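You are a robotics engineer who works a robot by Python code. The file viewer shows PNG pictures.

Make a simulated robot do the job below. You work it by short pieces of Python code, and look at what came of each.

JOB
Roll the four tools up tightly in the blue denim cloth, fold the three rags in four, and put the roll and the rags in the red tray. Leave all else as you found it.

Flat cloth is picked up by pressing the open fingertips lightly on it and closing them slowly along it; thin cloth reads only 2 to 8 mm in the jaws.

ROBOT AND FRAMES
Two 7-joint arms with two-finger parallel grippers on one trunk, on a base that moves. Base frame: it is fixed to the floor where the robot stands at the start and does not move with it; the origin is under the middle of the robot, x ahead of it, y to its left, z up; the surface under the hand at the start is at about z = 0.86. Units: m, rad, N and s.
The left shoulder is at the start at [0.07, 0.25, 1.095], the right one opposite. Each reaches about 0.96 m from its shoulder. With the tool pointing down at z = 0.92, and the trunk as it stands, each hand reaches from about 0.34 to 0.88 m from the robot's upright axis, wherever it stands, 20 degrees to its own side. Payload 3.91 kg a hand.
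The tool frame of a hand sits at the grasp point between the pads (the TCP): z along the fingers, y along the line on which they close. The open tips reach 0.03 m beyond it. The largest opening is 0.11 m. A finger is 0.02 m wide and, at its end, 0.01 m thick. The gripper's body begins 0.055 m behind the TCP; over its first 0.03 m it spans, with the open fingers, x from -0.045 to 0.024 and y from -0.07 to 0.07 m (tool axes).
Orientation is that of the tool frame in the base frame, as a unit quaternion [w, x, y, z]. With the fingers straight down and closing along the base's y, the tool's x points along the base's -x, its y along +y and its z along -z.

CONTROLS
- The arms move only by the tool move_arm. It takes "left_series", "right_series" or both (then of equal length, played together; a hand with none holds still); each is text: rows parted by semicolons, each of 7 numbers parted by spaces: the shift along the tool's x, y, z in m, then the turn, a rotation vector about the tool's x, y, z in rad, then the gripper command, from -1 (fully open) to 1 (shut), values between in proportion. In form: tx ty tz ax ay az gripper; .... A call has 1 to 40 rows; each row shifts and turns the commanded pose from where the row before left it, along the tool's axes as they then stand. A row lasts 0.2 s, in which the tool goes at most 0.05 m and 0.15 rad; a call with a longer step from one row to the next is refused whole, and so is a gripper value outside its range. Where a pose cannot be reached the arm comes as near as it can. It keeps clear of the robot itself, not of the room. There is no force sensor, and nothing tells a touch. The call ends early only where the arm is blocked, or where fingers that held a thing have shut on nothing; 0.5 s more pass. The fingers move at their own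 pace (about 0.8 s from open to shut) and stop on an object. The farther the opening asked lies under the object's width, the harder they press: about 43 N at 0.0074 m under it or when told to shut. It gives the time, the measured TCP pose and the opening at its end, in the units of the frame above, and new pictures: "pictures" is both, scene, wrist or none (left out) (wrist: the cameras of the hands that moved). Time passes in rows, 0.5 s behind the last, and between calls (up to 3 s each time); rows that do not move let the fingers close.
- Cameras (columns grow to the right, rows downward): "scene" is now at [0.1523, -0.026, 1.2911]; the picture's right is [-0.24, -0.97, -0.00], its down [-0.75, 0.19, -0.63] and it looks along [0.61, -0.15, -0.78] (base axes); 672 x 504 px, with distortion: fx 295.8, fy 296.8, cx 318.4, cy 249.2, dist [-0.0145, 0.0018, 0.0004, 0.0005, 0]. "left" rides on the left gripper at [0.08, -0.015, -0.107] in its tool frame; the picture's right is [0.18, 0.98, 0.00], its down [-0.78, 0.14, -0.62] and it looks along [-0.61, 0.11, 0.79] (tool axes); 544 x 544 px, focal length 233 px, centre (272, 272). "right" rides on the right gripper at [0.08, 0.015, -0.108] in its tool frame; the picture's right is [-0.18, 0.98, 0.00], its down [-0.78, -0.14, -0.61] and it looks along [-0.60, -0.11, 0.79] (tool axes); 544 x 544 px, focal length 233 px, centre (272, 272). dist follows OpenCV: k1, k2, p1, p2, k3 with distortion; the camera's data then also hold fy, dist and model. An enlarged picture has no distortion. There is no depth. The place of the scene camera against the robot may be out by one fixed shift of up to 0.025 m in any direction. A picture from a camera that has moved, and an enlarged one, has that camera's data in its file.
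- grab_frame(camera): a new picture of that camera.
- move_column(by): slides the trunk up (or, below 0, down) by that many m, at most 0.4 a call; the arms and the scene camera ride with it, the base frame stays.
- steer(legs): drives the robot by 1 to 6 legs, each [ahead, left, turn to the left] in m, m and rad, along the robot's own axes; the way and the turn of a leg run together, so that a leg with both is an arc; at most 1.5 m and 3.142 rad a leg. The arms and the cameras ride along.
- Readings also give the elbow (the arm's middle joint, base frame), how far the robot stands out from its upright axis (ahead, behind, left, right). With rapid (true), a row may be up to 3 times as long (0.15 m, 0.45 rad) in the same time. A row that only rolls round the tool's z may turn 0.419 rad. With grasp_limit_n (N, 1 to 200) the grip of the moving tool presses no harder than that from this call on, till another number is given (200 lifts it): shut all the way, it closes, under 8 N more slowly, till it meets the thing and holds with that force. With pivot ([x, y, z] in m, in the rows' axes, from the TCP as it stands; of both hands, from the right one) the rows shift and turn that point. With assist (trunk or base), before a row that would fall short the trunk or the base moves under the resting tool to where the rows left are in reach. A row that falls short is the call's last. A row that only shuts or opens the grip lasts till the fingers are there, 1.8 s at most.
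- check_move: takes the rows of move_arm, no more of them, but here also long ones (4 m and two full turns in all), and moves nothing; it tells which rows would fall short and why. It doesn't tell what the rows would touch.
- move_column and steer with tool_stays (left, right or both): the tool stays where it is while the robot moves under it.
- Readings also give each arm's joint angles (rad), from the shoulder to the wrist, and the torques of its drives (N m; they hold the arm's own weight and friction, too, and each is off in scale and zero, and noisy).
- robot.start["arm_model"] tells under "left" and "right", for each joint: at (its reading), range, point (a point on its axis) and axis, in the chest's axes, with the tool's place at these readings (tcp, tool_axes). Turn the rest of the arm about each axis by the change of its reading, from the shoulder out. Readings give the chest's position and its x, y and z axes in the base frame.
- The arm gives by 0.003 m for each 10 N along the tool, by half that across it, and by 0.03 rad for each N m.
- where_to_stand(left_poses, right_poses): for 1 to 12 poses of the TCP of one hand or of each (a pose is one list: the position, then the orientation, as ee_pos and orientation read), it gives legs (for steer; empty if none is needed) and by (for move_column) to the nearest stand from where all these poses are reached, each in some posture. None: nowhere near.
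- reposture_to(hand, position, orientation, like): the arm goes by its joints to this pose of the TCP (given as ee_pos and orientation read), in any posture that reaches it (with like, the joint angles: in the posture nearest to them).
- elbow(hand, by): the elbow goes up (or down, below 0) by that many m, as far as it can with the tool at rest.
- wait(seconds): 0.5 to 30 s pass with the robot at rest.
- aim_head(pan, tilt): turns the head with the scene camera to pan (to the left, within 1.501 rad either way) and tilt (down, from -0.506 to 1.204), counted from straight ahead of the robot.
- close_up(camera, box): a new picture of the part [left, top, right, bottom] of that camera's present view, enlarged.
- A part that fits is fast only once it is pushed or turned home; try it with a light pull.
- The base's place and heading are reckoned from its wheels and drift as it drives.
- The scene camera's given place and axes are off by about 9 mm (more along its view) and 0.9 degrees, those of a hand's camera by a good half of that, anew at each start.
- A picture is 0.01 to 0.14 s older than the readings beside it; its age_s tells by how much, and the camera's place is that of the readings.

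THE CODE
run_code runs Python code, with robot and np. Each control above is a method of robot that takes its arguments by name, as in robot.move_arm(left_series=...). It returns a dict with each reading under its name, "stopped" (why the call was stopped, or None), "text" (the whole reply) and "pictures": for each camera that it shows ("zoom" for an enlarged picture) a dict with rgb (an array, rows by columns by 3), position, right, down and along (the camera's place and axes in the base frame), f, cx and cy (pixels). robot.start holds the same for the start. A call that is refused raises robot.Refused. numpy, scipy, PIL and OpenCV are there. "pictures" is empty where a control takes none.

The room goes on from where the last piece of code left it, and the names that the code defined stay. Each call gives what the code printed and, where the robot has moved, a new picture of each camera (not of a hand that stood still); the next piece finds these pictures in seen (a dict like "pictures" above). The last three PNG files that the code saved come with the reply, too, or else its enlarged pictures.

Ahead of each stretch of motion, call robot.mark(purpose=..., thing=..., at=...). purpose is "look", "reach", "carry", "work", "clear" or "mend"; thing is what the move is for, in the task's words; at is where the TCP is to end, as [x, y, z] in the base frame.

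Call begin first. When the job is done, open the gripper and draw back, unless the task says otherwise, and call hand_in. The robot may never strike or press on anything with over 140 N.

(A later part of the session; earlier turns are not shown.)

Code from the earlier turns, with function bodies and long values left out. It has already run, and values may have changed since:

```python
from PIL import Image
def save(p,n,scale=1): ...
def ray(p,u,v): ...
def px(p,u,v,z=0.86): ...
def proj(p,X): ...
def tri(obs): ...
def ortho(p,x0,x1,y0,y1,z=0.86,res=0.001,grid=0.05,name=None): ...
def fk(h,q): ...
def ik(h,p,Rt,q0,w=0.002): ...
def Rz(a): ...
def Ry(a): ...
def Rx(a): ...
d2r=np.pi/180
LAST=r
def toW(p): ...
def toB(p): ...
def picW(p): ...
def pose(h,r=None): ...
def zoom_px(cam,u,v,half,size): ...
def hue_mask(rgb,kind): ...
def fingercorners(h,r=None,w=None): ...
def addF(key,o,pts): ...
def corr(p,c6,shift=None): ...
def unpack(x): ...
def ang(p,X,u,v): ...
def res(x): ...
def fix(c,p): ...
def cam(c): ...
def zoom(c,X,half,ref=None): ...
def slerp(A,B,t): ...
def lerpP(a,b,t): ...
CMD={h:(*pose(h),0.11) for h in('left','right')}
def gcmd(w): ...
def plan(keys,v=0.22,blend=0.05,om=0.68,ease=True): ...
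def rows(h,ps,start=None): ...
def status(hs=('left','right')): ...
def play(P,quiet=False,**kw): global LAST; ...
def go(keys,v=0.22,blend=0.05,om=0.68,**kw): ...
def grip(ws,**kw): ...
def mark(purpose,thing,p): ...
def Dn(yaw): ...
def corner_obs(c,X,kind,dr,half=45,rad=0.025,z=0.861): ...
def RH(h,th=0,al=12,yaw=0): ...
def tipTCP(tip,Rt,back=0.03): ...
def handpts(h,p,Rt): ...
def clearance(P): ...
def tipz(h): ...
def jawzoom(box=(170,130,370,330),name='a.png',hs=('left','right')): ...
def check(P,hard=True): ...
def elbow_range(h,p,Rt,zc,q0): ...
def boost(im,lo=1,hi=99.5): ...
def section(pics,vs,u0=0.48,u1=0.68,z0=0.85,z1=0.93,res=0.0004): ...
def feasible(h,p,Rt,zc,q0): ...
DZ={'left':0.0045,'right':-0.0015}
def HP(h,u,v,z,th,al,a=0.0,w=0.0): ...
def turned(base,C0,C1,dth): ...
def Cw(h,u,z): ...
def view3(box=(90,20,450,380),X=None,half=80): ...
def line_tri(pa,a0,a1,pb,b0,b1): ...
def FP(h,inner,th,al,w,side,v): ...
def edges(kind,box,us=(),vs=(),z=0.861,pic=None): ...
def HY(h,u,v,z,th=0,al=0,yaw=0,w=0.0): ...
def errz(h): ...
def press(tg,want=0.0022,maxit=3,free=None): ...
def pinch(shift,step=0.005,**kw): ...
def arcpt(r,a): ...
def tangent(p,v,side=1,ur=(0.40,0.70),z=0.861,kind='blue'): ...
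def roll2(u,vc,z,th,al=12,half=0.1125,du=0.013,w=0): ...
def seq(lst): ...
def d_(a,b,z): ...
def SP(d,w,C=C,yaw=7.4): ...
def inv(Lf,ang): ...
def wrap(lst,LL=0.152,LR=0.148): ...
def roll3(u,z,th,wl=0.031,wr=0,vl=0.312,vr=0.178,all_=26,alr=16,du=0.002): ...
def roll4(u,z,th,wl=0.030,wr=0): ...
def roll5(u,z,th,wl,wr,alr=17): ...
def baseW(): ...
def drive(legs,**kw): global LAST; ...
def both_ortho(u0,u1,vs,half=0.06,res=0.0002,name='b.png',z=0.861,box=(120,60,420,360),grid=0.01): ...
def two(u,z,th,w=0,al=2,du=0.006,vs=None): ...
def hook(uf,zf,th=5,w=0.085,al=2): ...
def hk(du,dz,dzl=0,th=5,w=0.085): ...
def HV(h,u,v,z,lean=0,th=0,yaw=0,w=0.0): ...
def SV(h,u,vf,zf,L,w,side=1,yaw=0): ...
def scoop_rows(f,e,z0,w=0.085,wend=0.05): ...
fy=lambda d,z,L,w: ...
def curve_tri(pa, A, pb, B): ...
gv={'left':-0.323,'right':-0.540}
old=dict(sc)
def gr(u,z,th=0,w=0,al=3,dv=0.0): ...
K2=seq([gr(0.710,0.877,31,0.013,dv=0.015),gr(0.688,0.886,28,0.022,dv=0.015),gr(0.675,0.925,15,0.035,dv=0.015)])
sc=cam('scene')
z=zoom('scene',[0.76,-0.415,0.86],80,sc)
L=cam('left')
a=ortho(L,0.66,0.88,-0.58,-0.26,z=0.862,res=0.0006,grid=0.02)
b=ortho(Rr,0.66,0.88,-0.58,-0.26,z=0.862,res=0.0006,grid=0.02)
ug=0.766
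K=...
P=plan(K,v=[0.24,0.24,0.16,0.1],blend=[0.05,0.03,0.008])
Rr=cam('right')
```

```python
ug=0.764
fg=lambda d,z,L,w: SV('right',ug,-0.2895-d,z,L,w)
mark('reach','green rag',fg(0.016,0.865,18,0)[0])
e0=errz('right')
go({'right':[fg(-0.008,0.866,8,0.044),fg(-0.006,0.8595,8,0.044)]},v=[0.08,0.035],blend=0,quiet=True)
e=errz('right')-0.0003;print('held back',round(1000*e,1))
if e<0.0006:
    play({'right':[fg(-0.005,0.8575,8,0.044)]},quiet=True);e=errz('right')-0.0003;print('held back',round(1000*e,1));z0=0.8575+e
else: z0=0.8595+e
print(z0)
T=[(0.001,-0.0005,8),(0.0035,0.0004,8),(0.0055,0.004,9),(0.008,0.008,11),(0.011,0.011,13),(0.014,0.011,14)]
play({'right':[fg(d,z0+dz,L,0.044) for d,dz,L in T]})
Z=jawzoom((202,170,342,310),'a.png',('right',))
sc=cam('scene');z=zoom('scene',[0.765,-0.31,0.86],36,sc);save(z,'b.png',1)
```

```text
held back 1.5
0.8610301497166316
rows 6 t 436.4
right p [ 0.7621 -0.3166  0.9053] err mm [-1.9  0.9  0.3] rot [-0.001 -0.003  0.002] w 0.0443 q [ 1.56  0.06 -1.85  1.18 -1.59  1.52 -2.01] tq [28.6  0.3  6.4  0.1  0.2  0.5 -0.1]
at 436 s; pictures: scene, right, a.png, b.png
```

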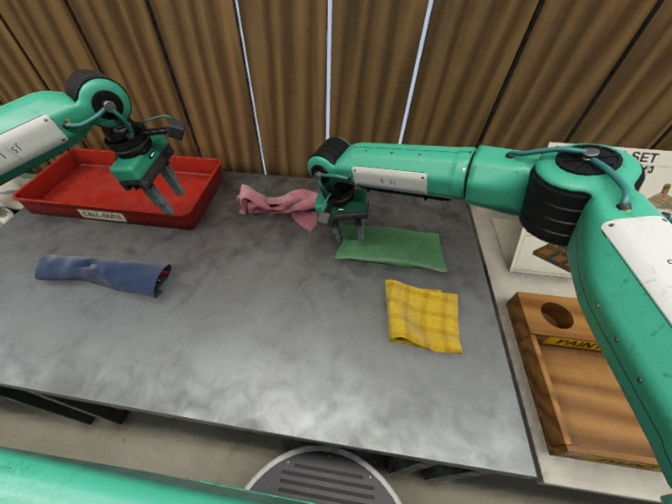

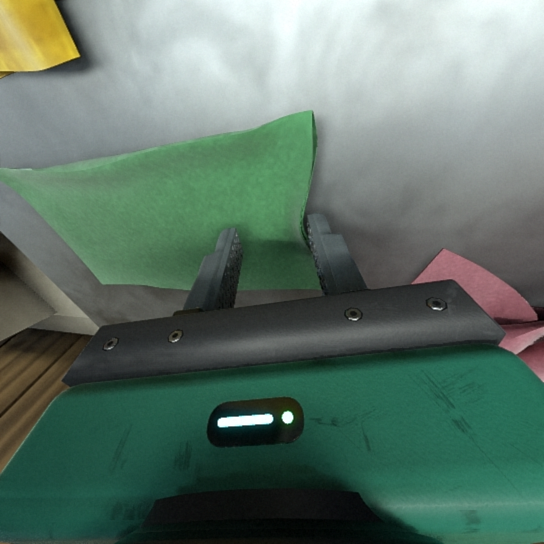

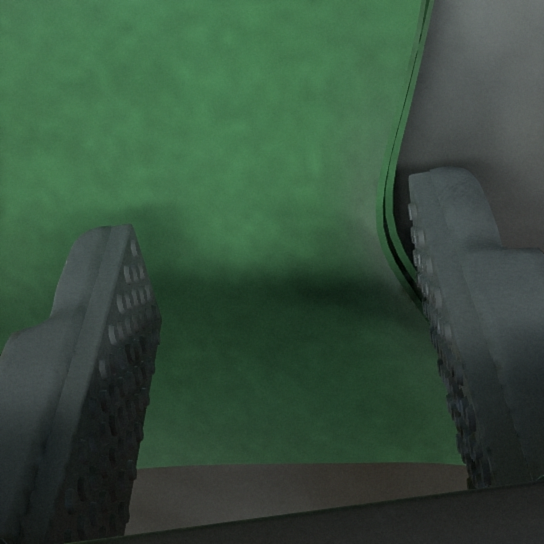

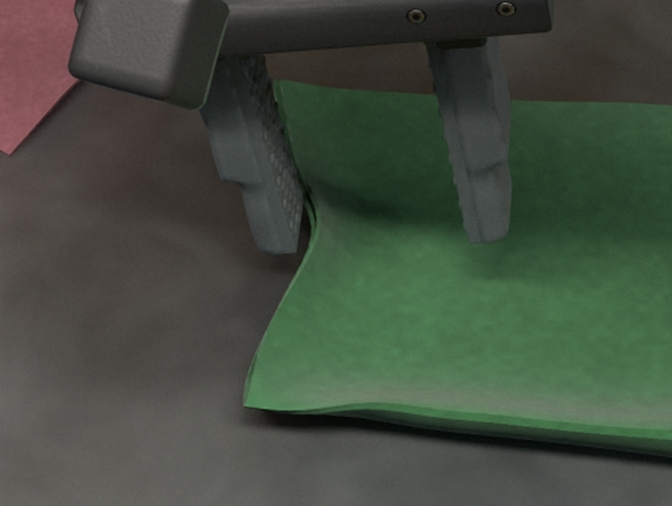

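```python
T=[(0.015,0.0085,16,0.040),(0.0162,0.006,18,0.032),(0.017,0.0045,18,0.022),(0.017,0.0045,18,0.013),(0.017,0.0045,18,0.005),(0.018,0.0045,18,0.0),(0.018,0.0045,18,0.0)]
play({'right':[fg(d,z0+dz,L,w) for d,dz,L,w in T]})
Z=jawzoom((202,170,342,310),'a.png',('right',))
sc=cam('scene');z=zoom('scene',[0.765,-0.42,0.86],75,sc);save(z,'b.png',1)
ortho(z,0.66,0.86,-0.58,-0.26,z=0.862,res=0.0004,grid=0.02,name='c.png');print(tipz('right'))
```

```text
rows 7 t 438.0
right p [ 0.7631 -0.2986  0.8969] err mm [-0.9 -0.4  4.3] rot [-0.008 -0.002  0.   ] w 0.0023 q [ 1.54 -0.04 -1.88  1.08 -1.59  1.57 -2.02] tq [22.6 -0.7  3.9  0.2  0.6 -0.4 -0.1]
[ 0.7632 -0.3081  0.8684]
at 438 s; pictures: scene, right, a.png, b.png, c.png
```

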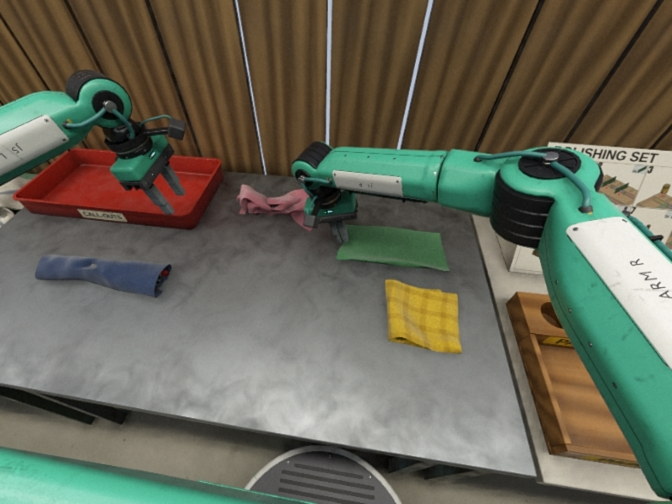

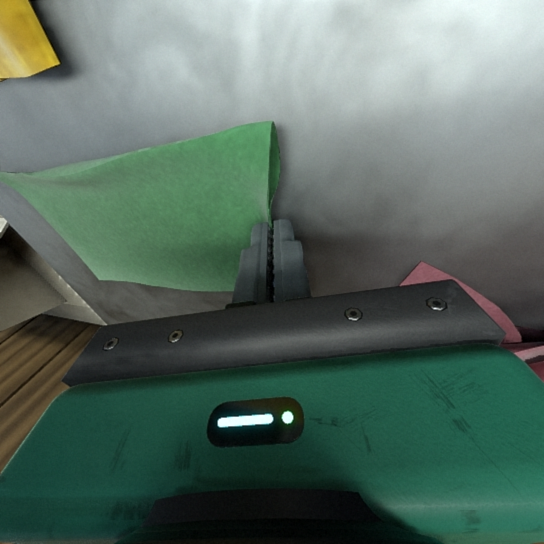

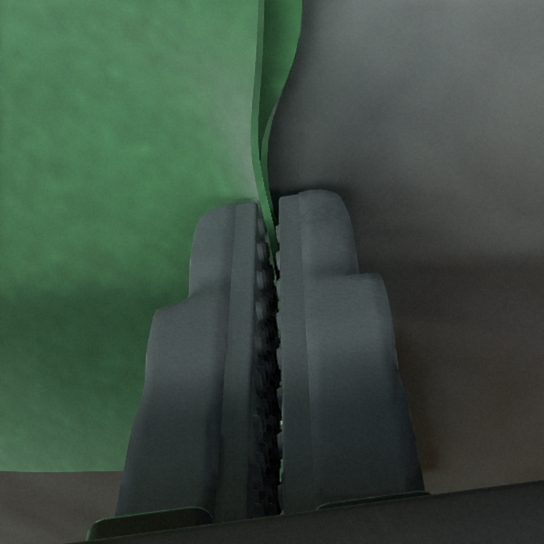

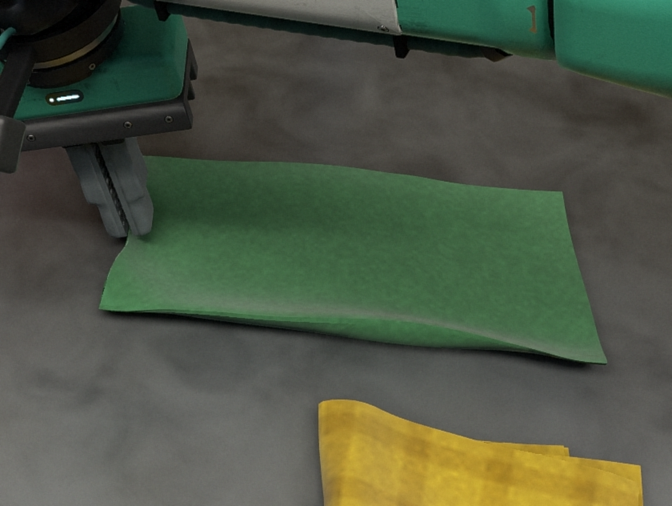

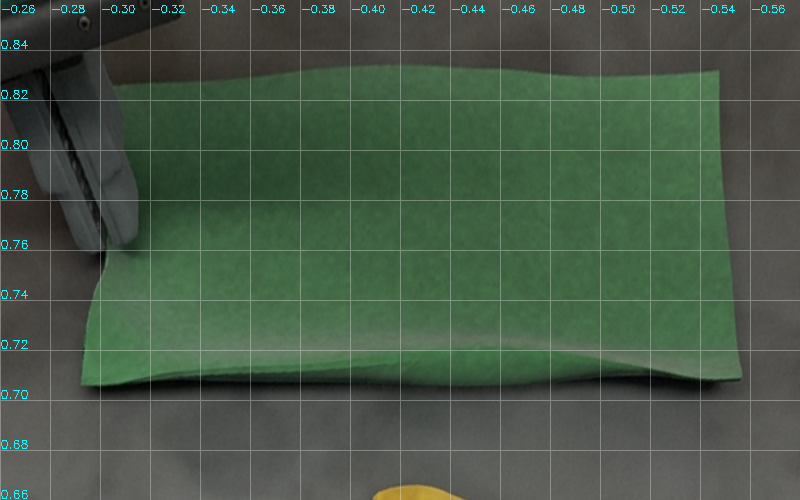

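```python
K={'right':[HV('right',0.764,-0.322,0.90,12),HV('right',0.766,-0.415,0.958,-12),HV('right',0.768,-0.495,0.905,-30),HV('right',0.768,-0.522,0.888,-33)]}
P=plan(K,v=[0.12,0.17,0.15,0.09],blend=[0.02,0.05,0.012]);print(clearance(P));check(P)
mark('work','green rag',K['right'][-1][0])
play(P)
Z=jawzoom((72,40,472,440),'a.png',('right',))
sc=cam('scene');z=zoom('scene',[0.765,-0.49,0.87],55,sc);save(z,'b.png',1)
ortho(z,0.66,0.86,-0.60,-0.38,z=0.862,res=0.0004,grid=0.02,name='c.png');print(tipz('right'))
```

```text
0.185
rows 12 t 441.1
right p [ 0.7668 -0.538   0.912 ] err mm [-1.2  0.3  0.3] rot [-0.005 -0.001  0.002] w 0.0017 q [ 1.3   0.8  -1.5   1.47 -1.25  1.1  -2.62] tq [24.7  2.9  7.4  2.9  0.8  0.   0. ]
[ 0.7668 -0.5218  0.8868]
at 441 s; pictures: scene, right, a.png, b.png, c.png
```

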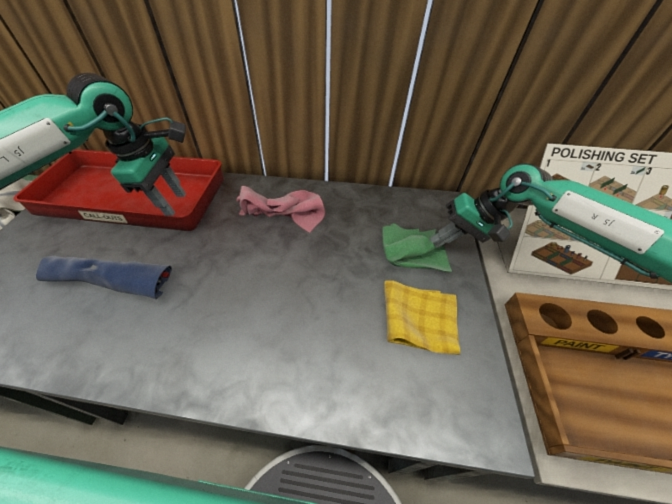

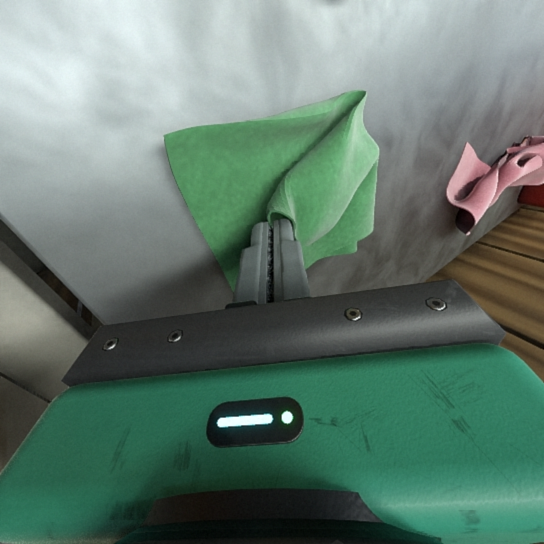

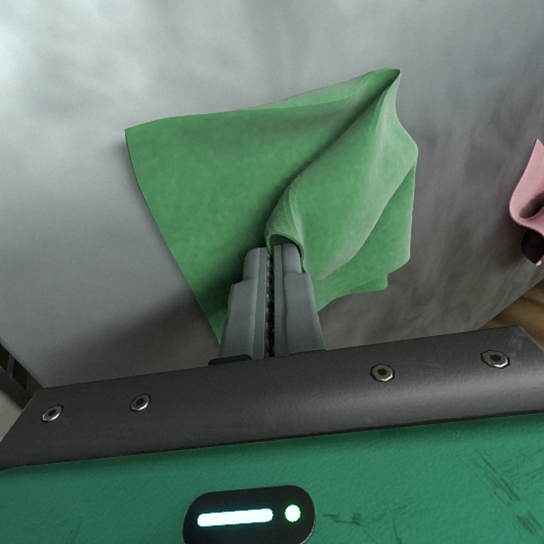

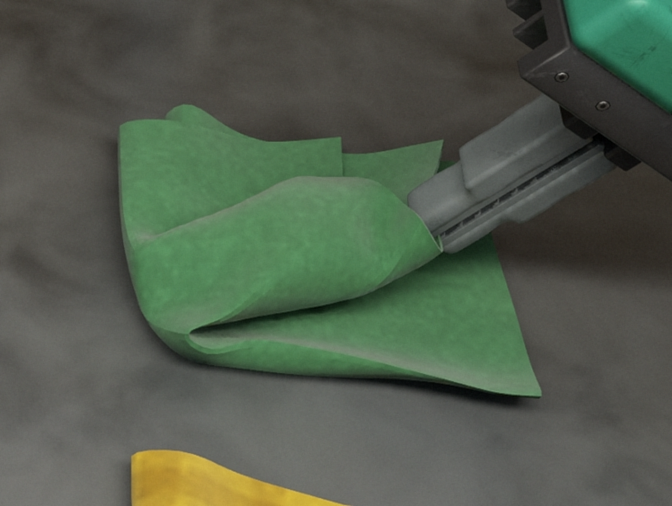

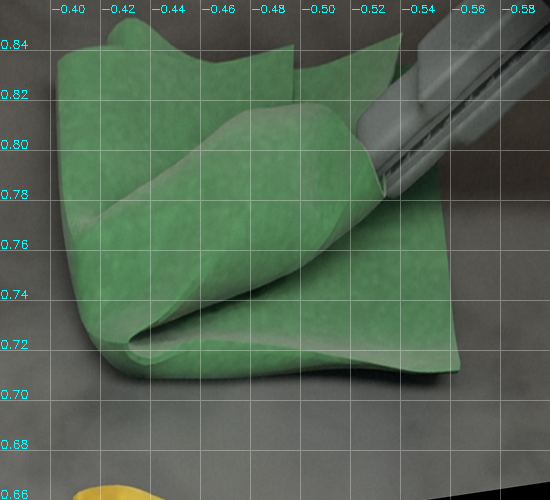

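```python
K={'right':[HV('right',0.768,-0.495,0.925,-27),HV('right',0.766,-0.42,0.975,-8),HV('right',0.764,-0.335,0.925,14),HV('right',0.763,-0.300,0.885,22)]}
P=plan(K,v=[0.14,0.17,0.17,0.10],blend=[0.02,0.05,0.02]);print(clearance(P));check(P)
mark('mend','green rag',K['right'][-1][0])
play(P)
Z=jawzoom((72,40,472,440),'a.png',('right',))
sc=cam('scene');z=zoom('scene',[0.765,-0.42,0.87],75,sc);save(z,'b.png',1)
```

```text
0.155
rows 12 t 444.0
right p [ 0.7618 -0.288   0.911 ] err mm [-1.2  0.8 -0.3] rot [0.003 0.001 0.003] w 0.0017 q [ 1.56 -0.08 -1.87  1.04 -1.6   1.65 -2.02] tq [28.4  1.2  5.7 -0.3  0.2  0.6 -0. ]
at 444 s; pictures: scene, right, a.png, b.png
```

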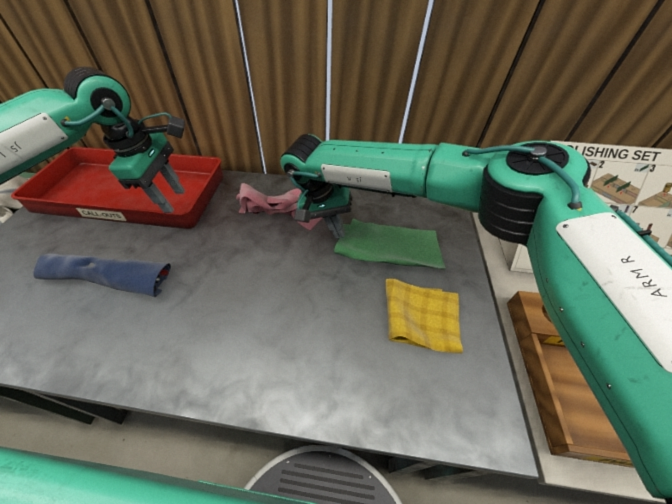

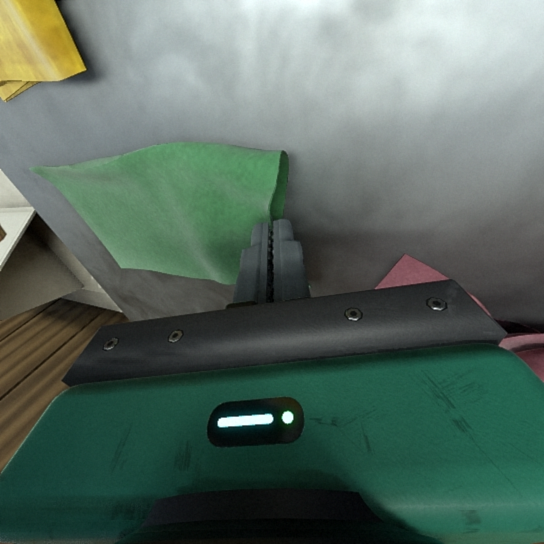

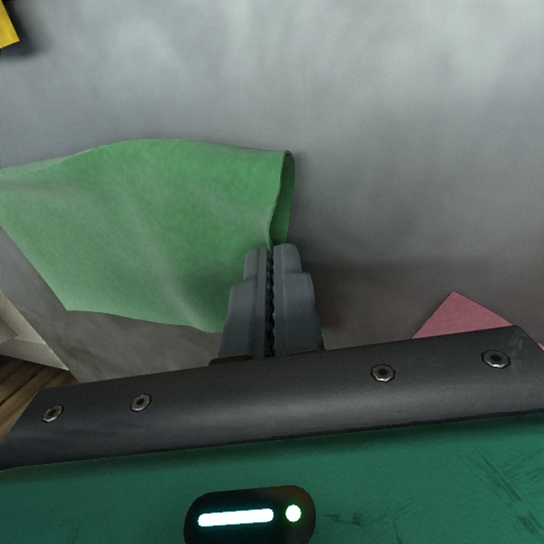

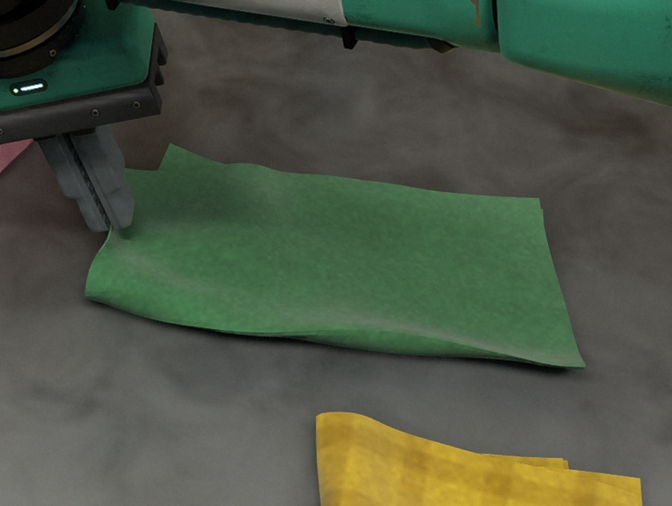

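```python
z=zoom('scene',[0.775,-0.40,0.87],85,sc)
ortho(z,0.68,0.88,-0.57,-0.24,z=0.862,res=0.0004,grid=0.02,name='a.png')
Rr=Z[0]
ortho(Rr,0.68,0.88,-0.57,-0.24,z=0.862,res=0.0004,grid=0.02,name='b.png')
zl=zoom('left',[0.89,-0.08,0.87],110);save(zl,'c.png',1.5)
```

```text
at 444 s; pictures: a.png, b.png, c.png
```

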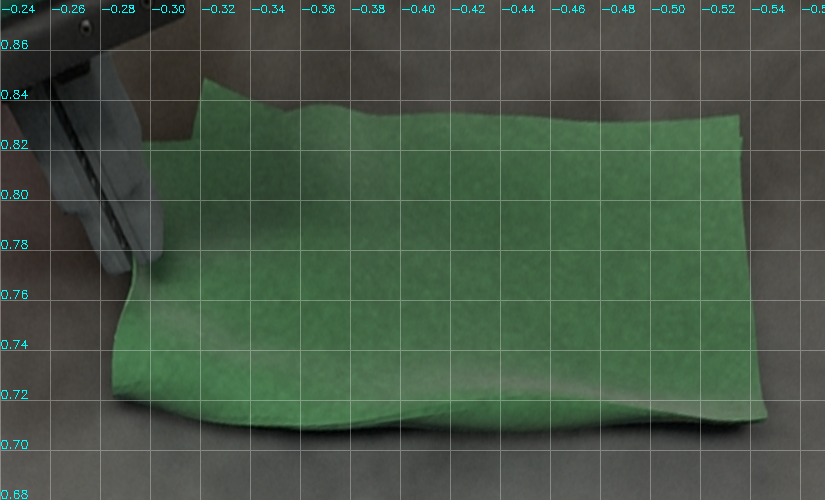

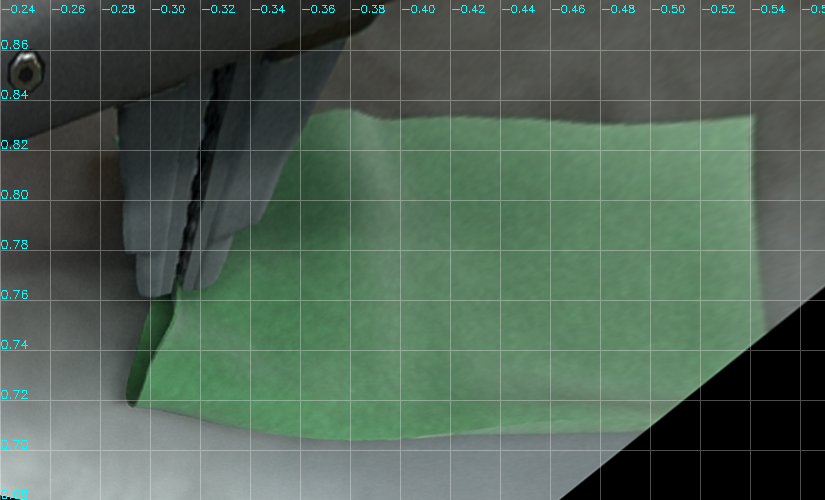

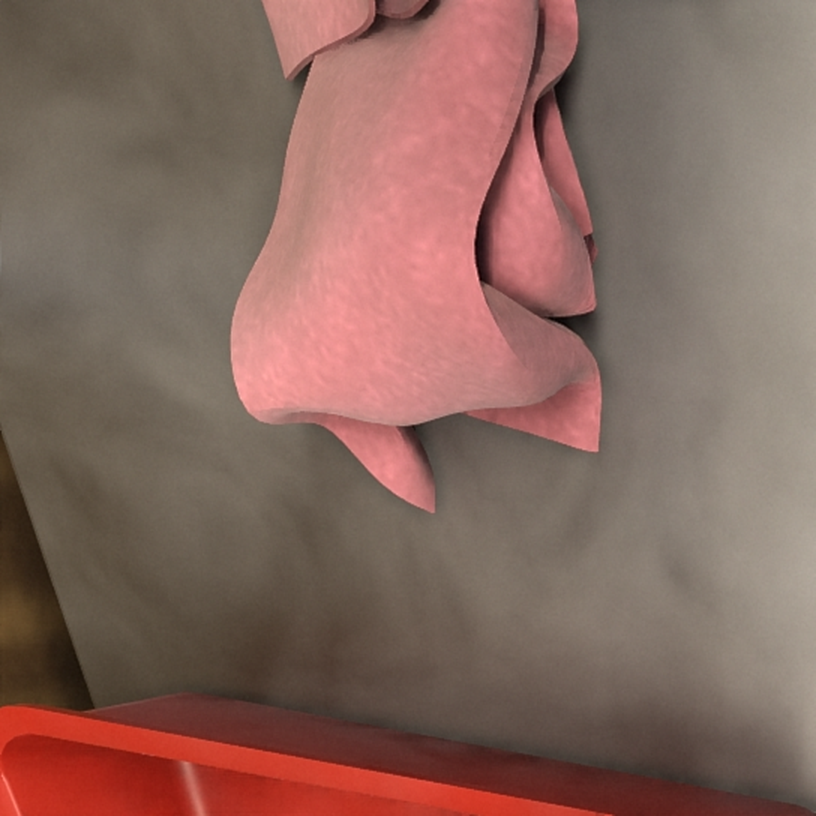

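```python
K={'right':[HV('right',0.762,-0.297,0.870,24),HV('right',0.762,-0.292,0.872,24,w=0.012),HV('right',0.762,-0.272,0.875,18,w=0.016),HV('right',0.763,-0.280,0.892,8,w=0.03),HV('right',0.764,-0.303,0.884,3,w=0.044)]}
P=plan(K,v=[0.07,0.04,0.07,0.1,0.1],blend=[0,0.003,0.006,0.008]);check(P)
mark('mend','green rag',K['right'][-1][0])
play(P)
Rr=cam('right');ortho(Rr,0.68,0.85,-0.38,-0.22,z=0.861,res=0.0003,grid=0.01,name='a.png')
sc=cam('scene');z=zoom('scene',[0.765,-0.40,0.87],75,sc);save(z,'b.png',1)
```

```text
rows 7 t 446.4
right p [ 0.7632 -0.3014  0.9125] err mm [-0.8 -0.   0. ] rot [-0.002 -0.004  0.   ] w 0.0445 q [ 1.53  0.12 -1.75  1.24 -1.58  1.42 -2.02] tq [28.2  1.   6.9  1.3  0.3  0.3  0. ]
at 446 s; pictures: scene, right, a.png, b.png
```

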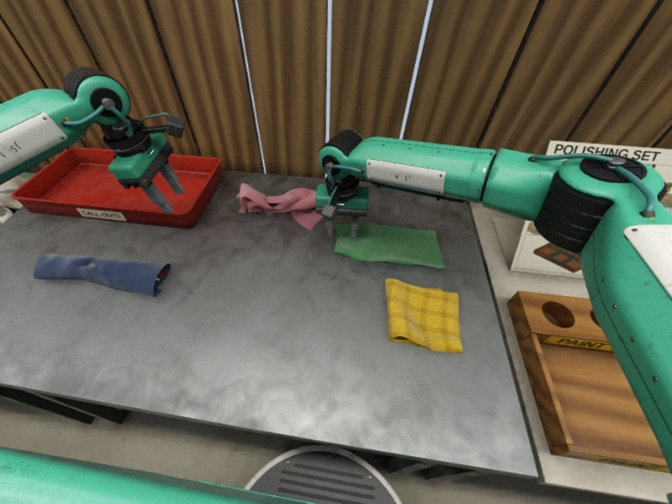

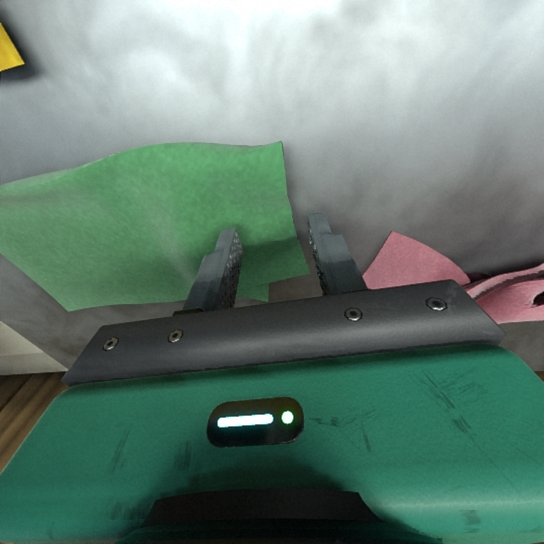

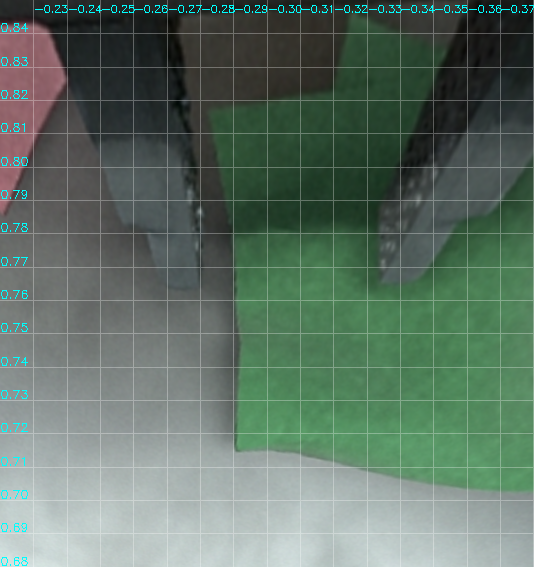

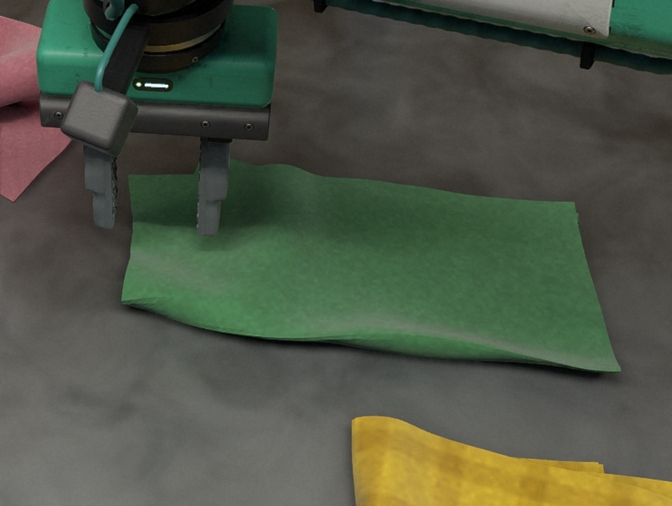

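```python
a=zoom('right',[0.80,-0.32,0.862],55);b=zoom('scene',[0.80,-0.335,0.862],30,sc)
def enh(im,lo=1,hi=99.5):
    f=im.astype(float);l,h=np.percentile(f,lo),np.percentile(f,hi);return (np.clip((f-l)/(h-l),0,1)**0.8*255).astype(np.uint8)
Image.fromarray(enh(a['rgb'])).resize((900,900),Image.BICUBIC).save('a.png');Image.fromarray(enh(b['rgb'])).resize((1100,825),Image.BICUBIC).save('b.png')
```

```text
at 446 s; pictures: a.png, b.png
```

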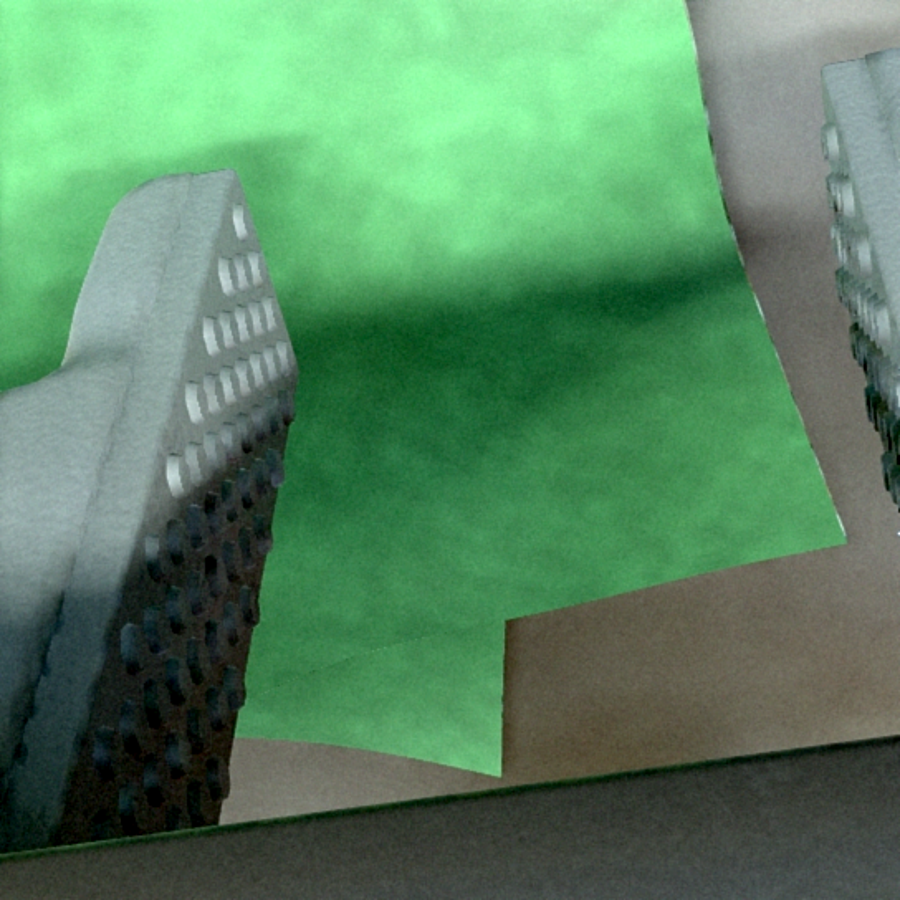

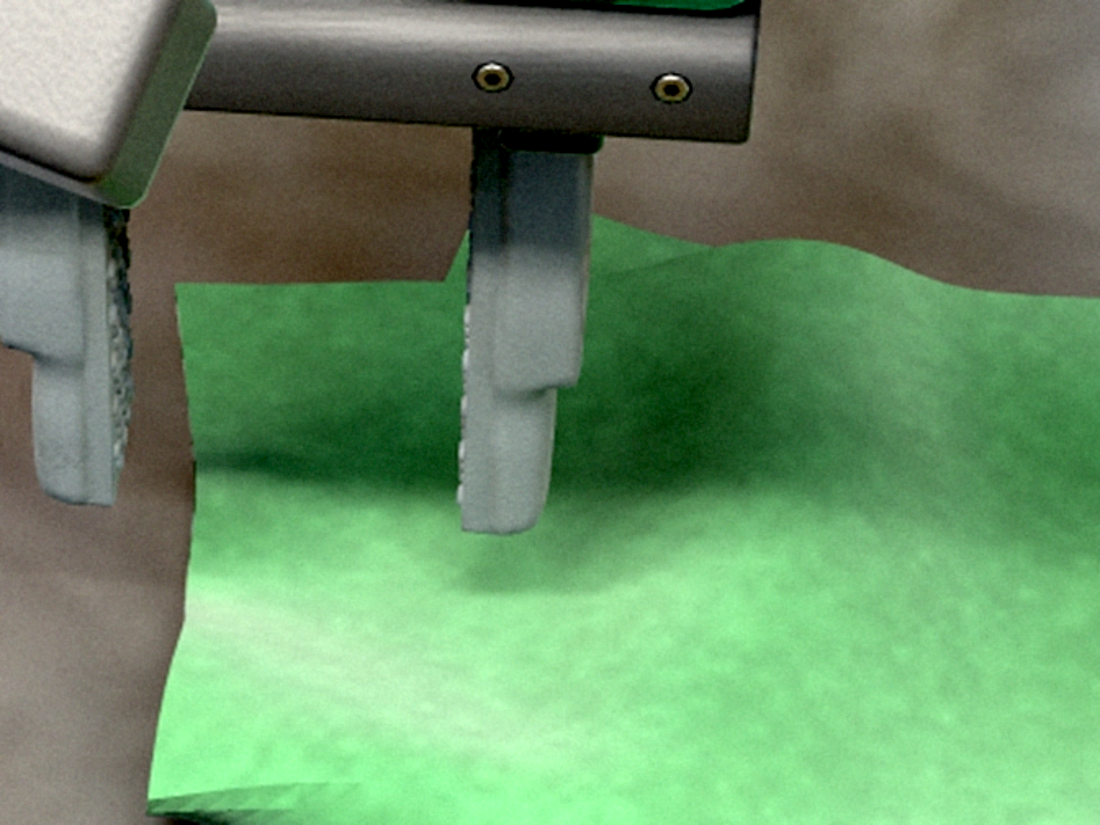

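```python
K={'right':[HV('right',0.825,-0.328,0.888,0,4,w=0.0),HV('right',0.8395,-0.333,0.872,0,4),HV('right',0.8395,-0.333,0.8603,0,4)]}
P=plan(K,v=[0.14,0.08,0.035],blend=[0.012,0]);check(P)
mark('mend','green rag',K['right'][-1][0])
play(P,quiet=True);print(errz('right'))
if errz('right')<0.001: play({'right':[HV('right',0.8395,-0.333,0.8585,0,4)]},quiet=True);print(errz('right'))
zc=(CMD['right'][0]+CMD['right'][1][:,2]*0.03)[2]-DZ['right']
K={'right':[HV('right',0.829,-0.292,zc,0,4),HV('right',0.826,-0.290,0.878,0,3),HV('right',0.768,-0.303,0.886,3,w=0.044)]}
P=plan(K,v=[0.05,0.08,0.14],blend=[0.002,0.01]);check(P)
mark('mend','green rag',K['right'][0][0])
play(P)
Rr=cam('right');ortho(Rr,0.68,0.86,-0.42,-0.22,z=0.861,res=0.0003,grid=0.01,name='a.png')
sc=cam('scene');z=zoom('scene',[0.765,-0.40,0.87],75,sc);Image.fromarray(enh(z['rgb'])).save('b.png')
```

```text
0.0017730784922054266
rows 9 t 450.2
right p [ 0.7674 -0.3018  0.9145] err mm [-0.6 -0.3  0. ] rot [ 0.002 -0.004  0.   ] w 0.0437 q [ 1.52  0.12 -1.74  1.23 -1.58  1.43 -2.03] tq [28.1 -0.4  7.1  0.5  0.4  0.5 -0.1]
at 450 s; pictures: scene, right, a.png, b.png
```

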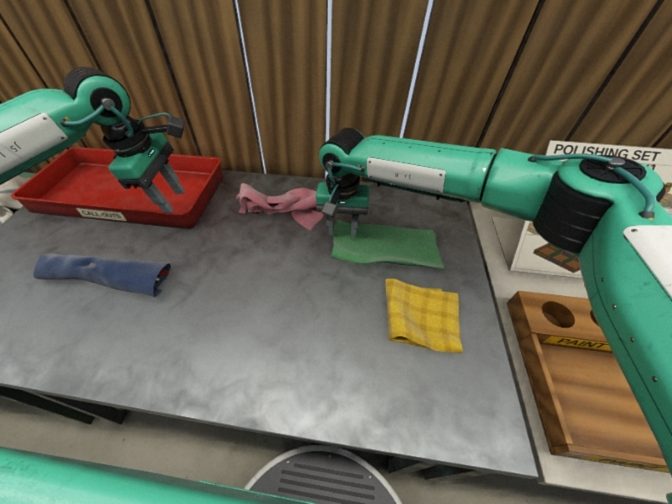

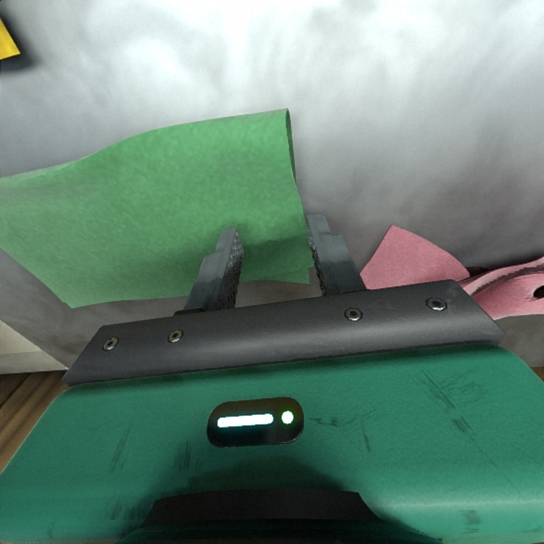

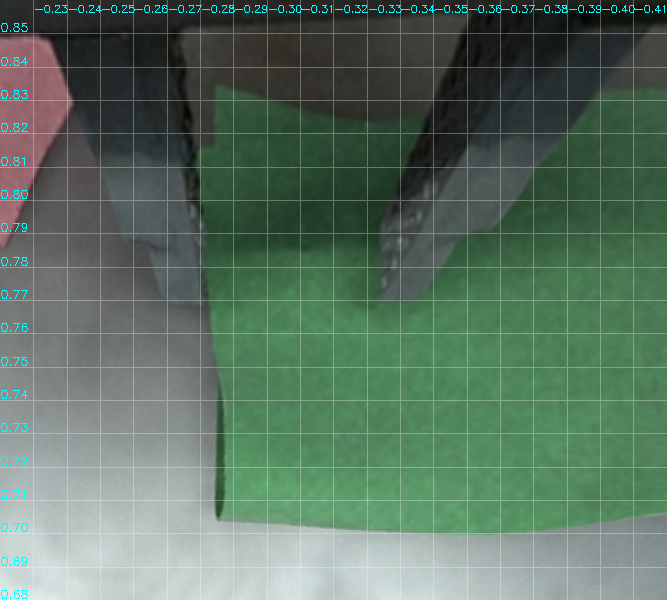

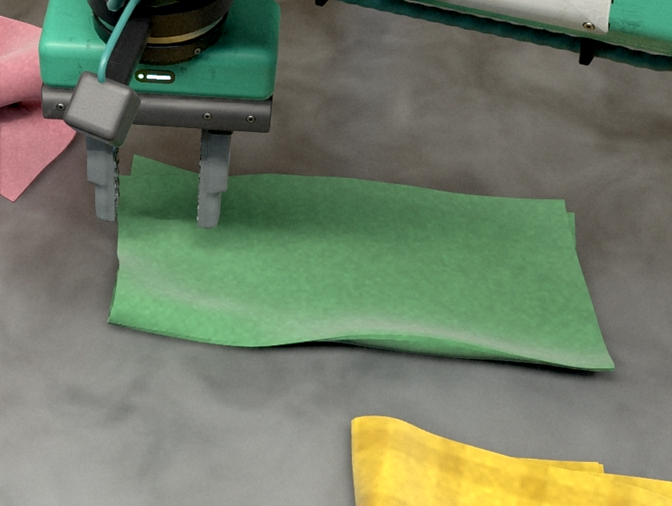

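```python
ug=0.767;w0=0.044;Ls=2.0
def sweep_pose(h,u,vin,z,L,w,side=1):
    """inner finger's face stays at vin; z is the height of the outer finger's tip"""
    return SV(h,u,vin+side*w*np.cos(L*d2r),z,L,w,side)
vin=-0.322
mark('reach','green rag',sweep_pose('right',ug,vin,0.86,Ls,0)[0])
go({'right':[sweep_pose('right',ug,vin+0.002,0.869,Ls,w0),sweep_pose('right',ug,vin+0.001,0.8585,Ls,w0)]},v=[0.08,0.035],blend=0,quiet=True)
print('held back',round(1000*errz('right'),1))
play({'right':[sweep_pose('right',ug,vin+0.001,0.8585,Ls,w) for w in (0.038,0.032,0.026,0.020,0.014,0.008,0.0,0.0)]})
Z=jawzoom((172,110,372,310),'a.png',('right',))
sc=cam('scene');z=zoom('scene',[0.765,-0.33,0.86],40,sc);Image.fromarray(enh(z['rgb'])).save('b.png')
```

```text
held back 1.7
rows 8 t 453.2
right p [ 0.7663 -0.3192  0.89  ] err mm [-0.7  0.8  3. ] rot [ 0.001 -0.001  0.002] w 0.0078 q [ 1.49  0.16 -1.76  1.25 -1.6   1.39 -2.04] tq [24.8  1.   4.6  1.   0.2  0.5 -0. ]
at 453 s; pictures: scene, right, a.png, b.png
```

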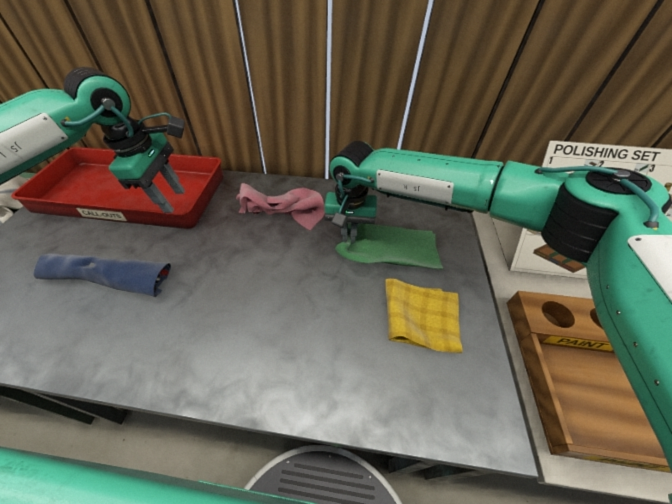

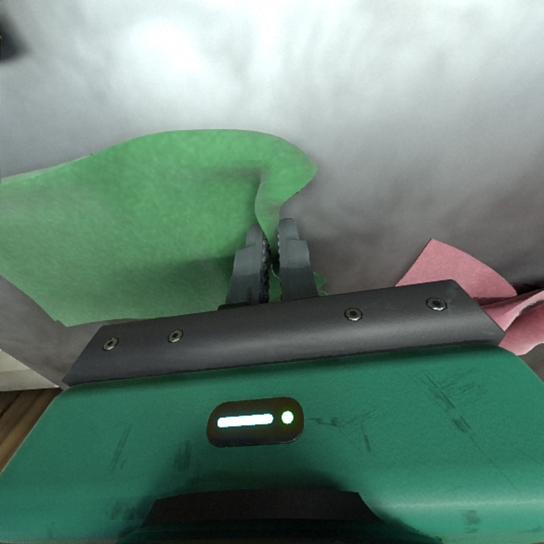

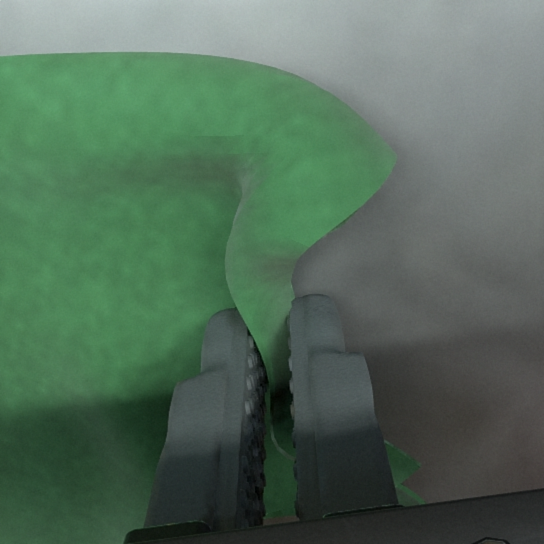

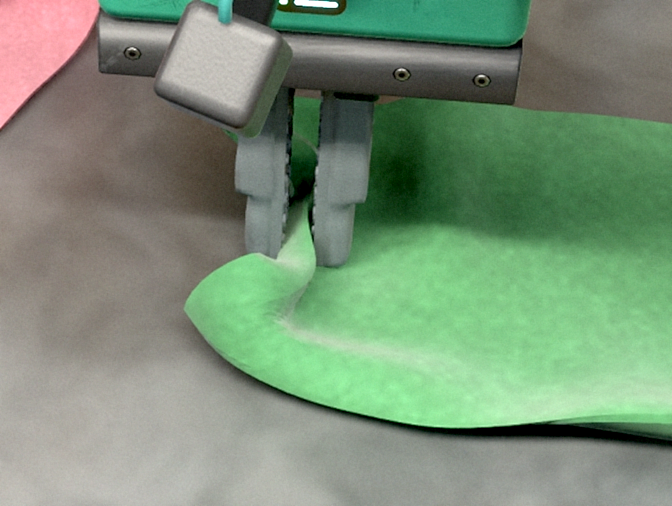

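```python
K={'right':[HV('right',0.767,-0.330,0.895,0),HV('right',0.768,-0.41,0.958,-16),HV('right',0.769,-0.480,0.917,-32),HV('right',0.769,-0.498,0.897,-36)]}
P=plan(K,v=[0.12,0.16,0.14,0.09],blend=[0.02,0.045,0.012]);print(clearance(P));check(P)
mark('work','green rag',K['right'][-1][0])
play(P)
Z=jawzoom((72,40,472,440),'a.png',('right',))
sc=cam('scene');z=zoom('scene',[0.765,-0.48,0.87],50,sc);Image.fromarray(enh(z['rgb'])).save('b.png')
ortho(z,0.66,0.86,-0.60,-0.38,z=0.862,res=0.0004,grid=0.02,name='c.png');print(tipz('right'))
```

```text
0.249
rows 11 t 456.6
right p [ 0.7674 -0.515   0.9202] err mm [-1.6  0.7  0.4] rot [-0.005 -0.004  0.   ] w 0.0034 q [ 1.28  0.78 -1.43  1.48 -1.25  1.1  -2.59] tq [25.   3.1  8.1  2.8  0.9 -0.  -0. ]
[ 0.7675 -0.4974  0.8958]
at 457 s; pictures: scene, right, a.png, b.png, c.png
```

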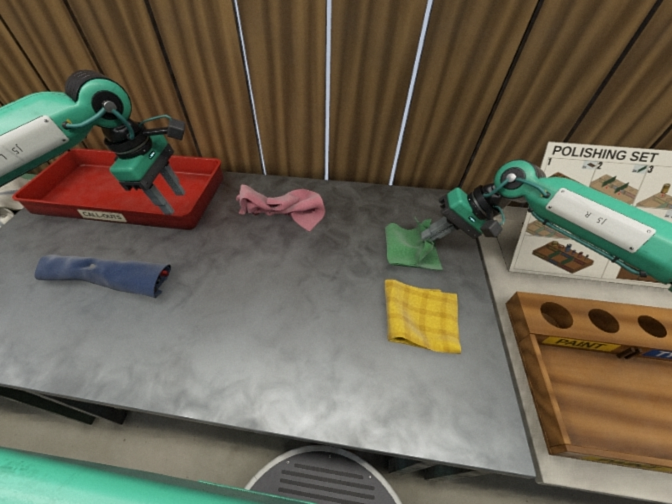

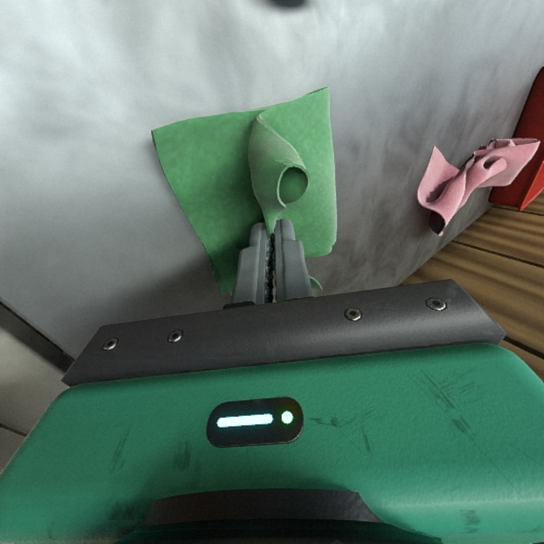

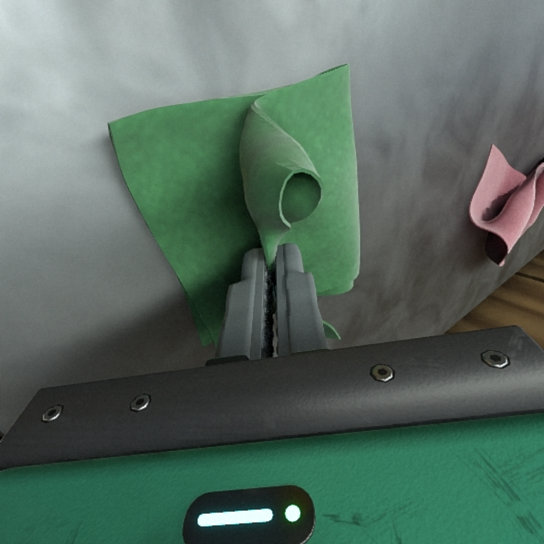

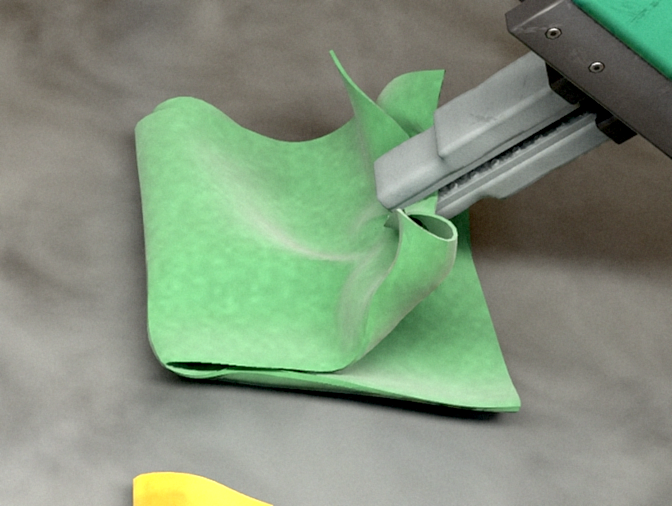

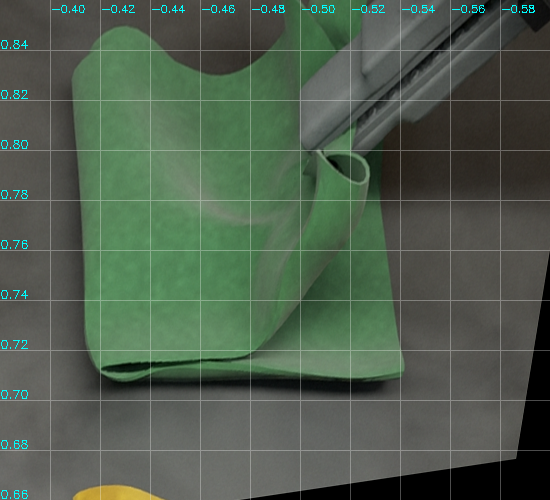

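```python
K={'right':[HV('right',0.769,-0.505,0.876,-36),HV('right',0.769,-0.510,0.878,-35,w=0.016),HV('right',0.769,-0.540,0.876,-27,w=0.018),HV('right',0.769,-0.562,0.876,-18,w=0.018),HV('right',0.769,-0.570,0.905,-12,w=0.024)]}
P=plan(K,v=[0.07,0.035,0.06,0.07,0.12],blend=[0,0.003,0.01,0.008]);check(P)
mark('work','green rag',K['right'][0][0])
play(P)
Z=jawzoom((122,40,472,390),'a.png',('right',))
sc=cam('scene');z=zoom('scene',[0.765,-0.48,0.87],50,sc);Image.fromarray(enh(z['rgb'])).save('b.png')
ortho(z,0.66,0.86,-0.60,-0.38,z=0.866,res=0.0004,grid=0.02,name='c.png');
```

```text
rows 9 t 458.8
right p [ 0.7677 -0.5757  0.9339] err mm [-1.3  0.6  1.1] rot [ 0.003 -0.002  0.001] w 0.0243 q [ 1.46  0.78 -1.6   1.52 -1.48  1.32 -2.43] tq [25.2  2.3  7.8  1.5  0.5  0.2  0. ]
at 459 s; pictures: scene, right, a.png, b.png, c.png
```

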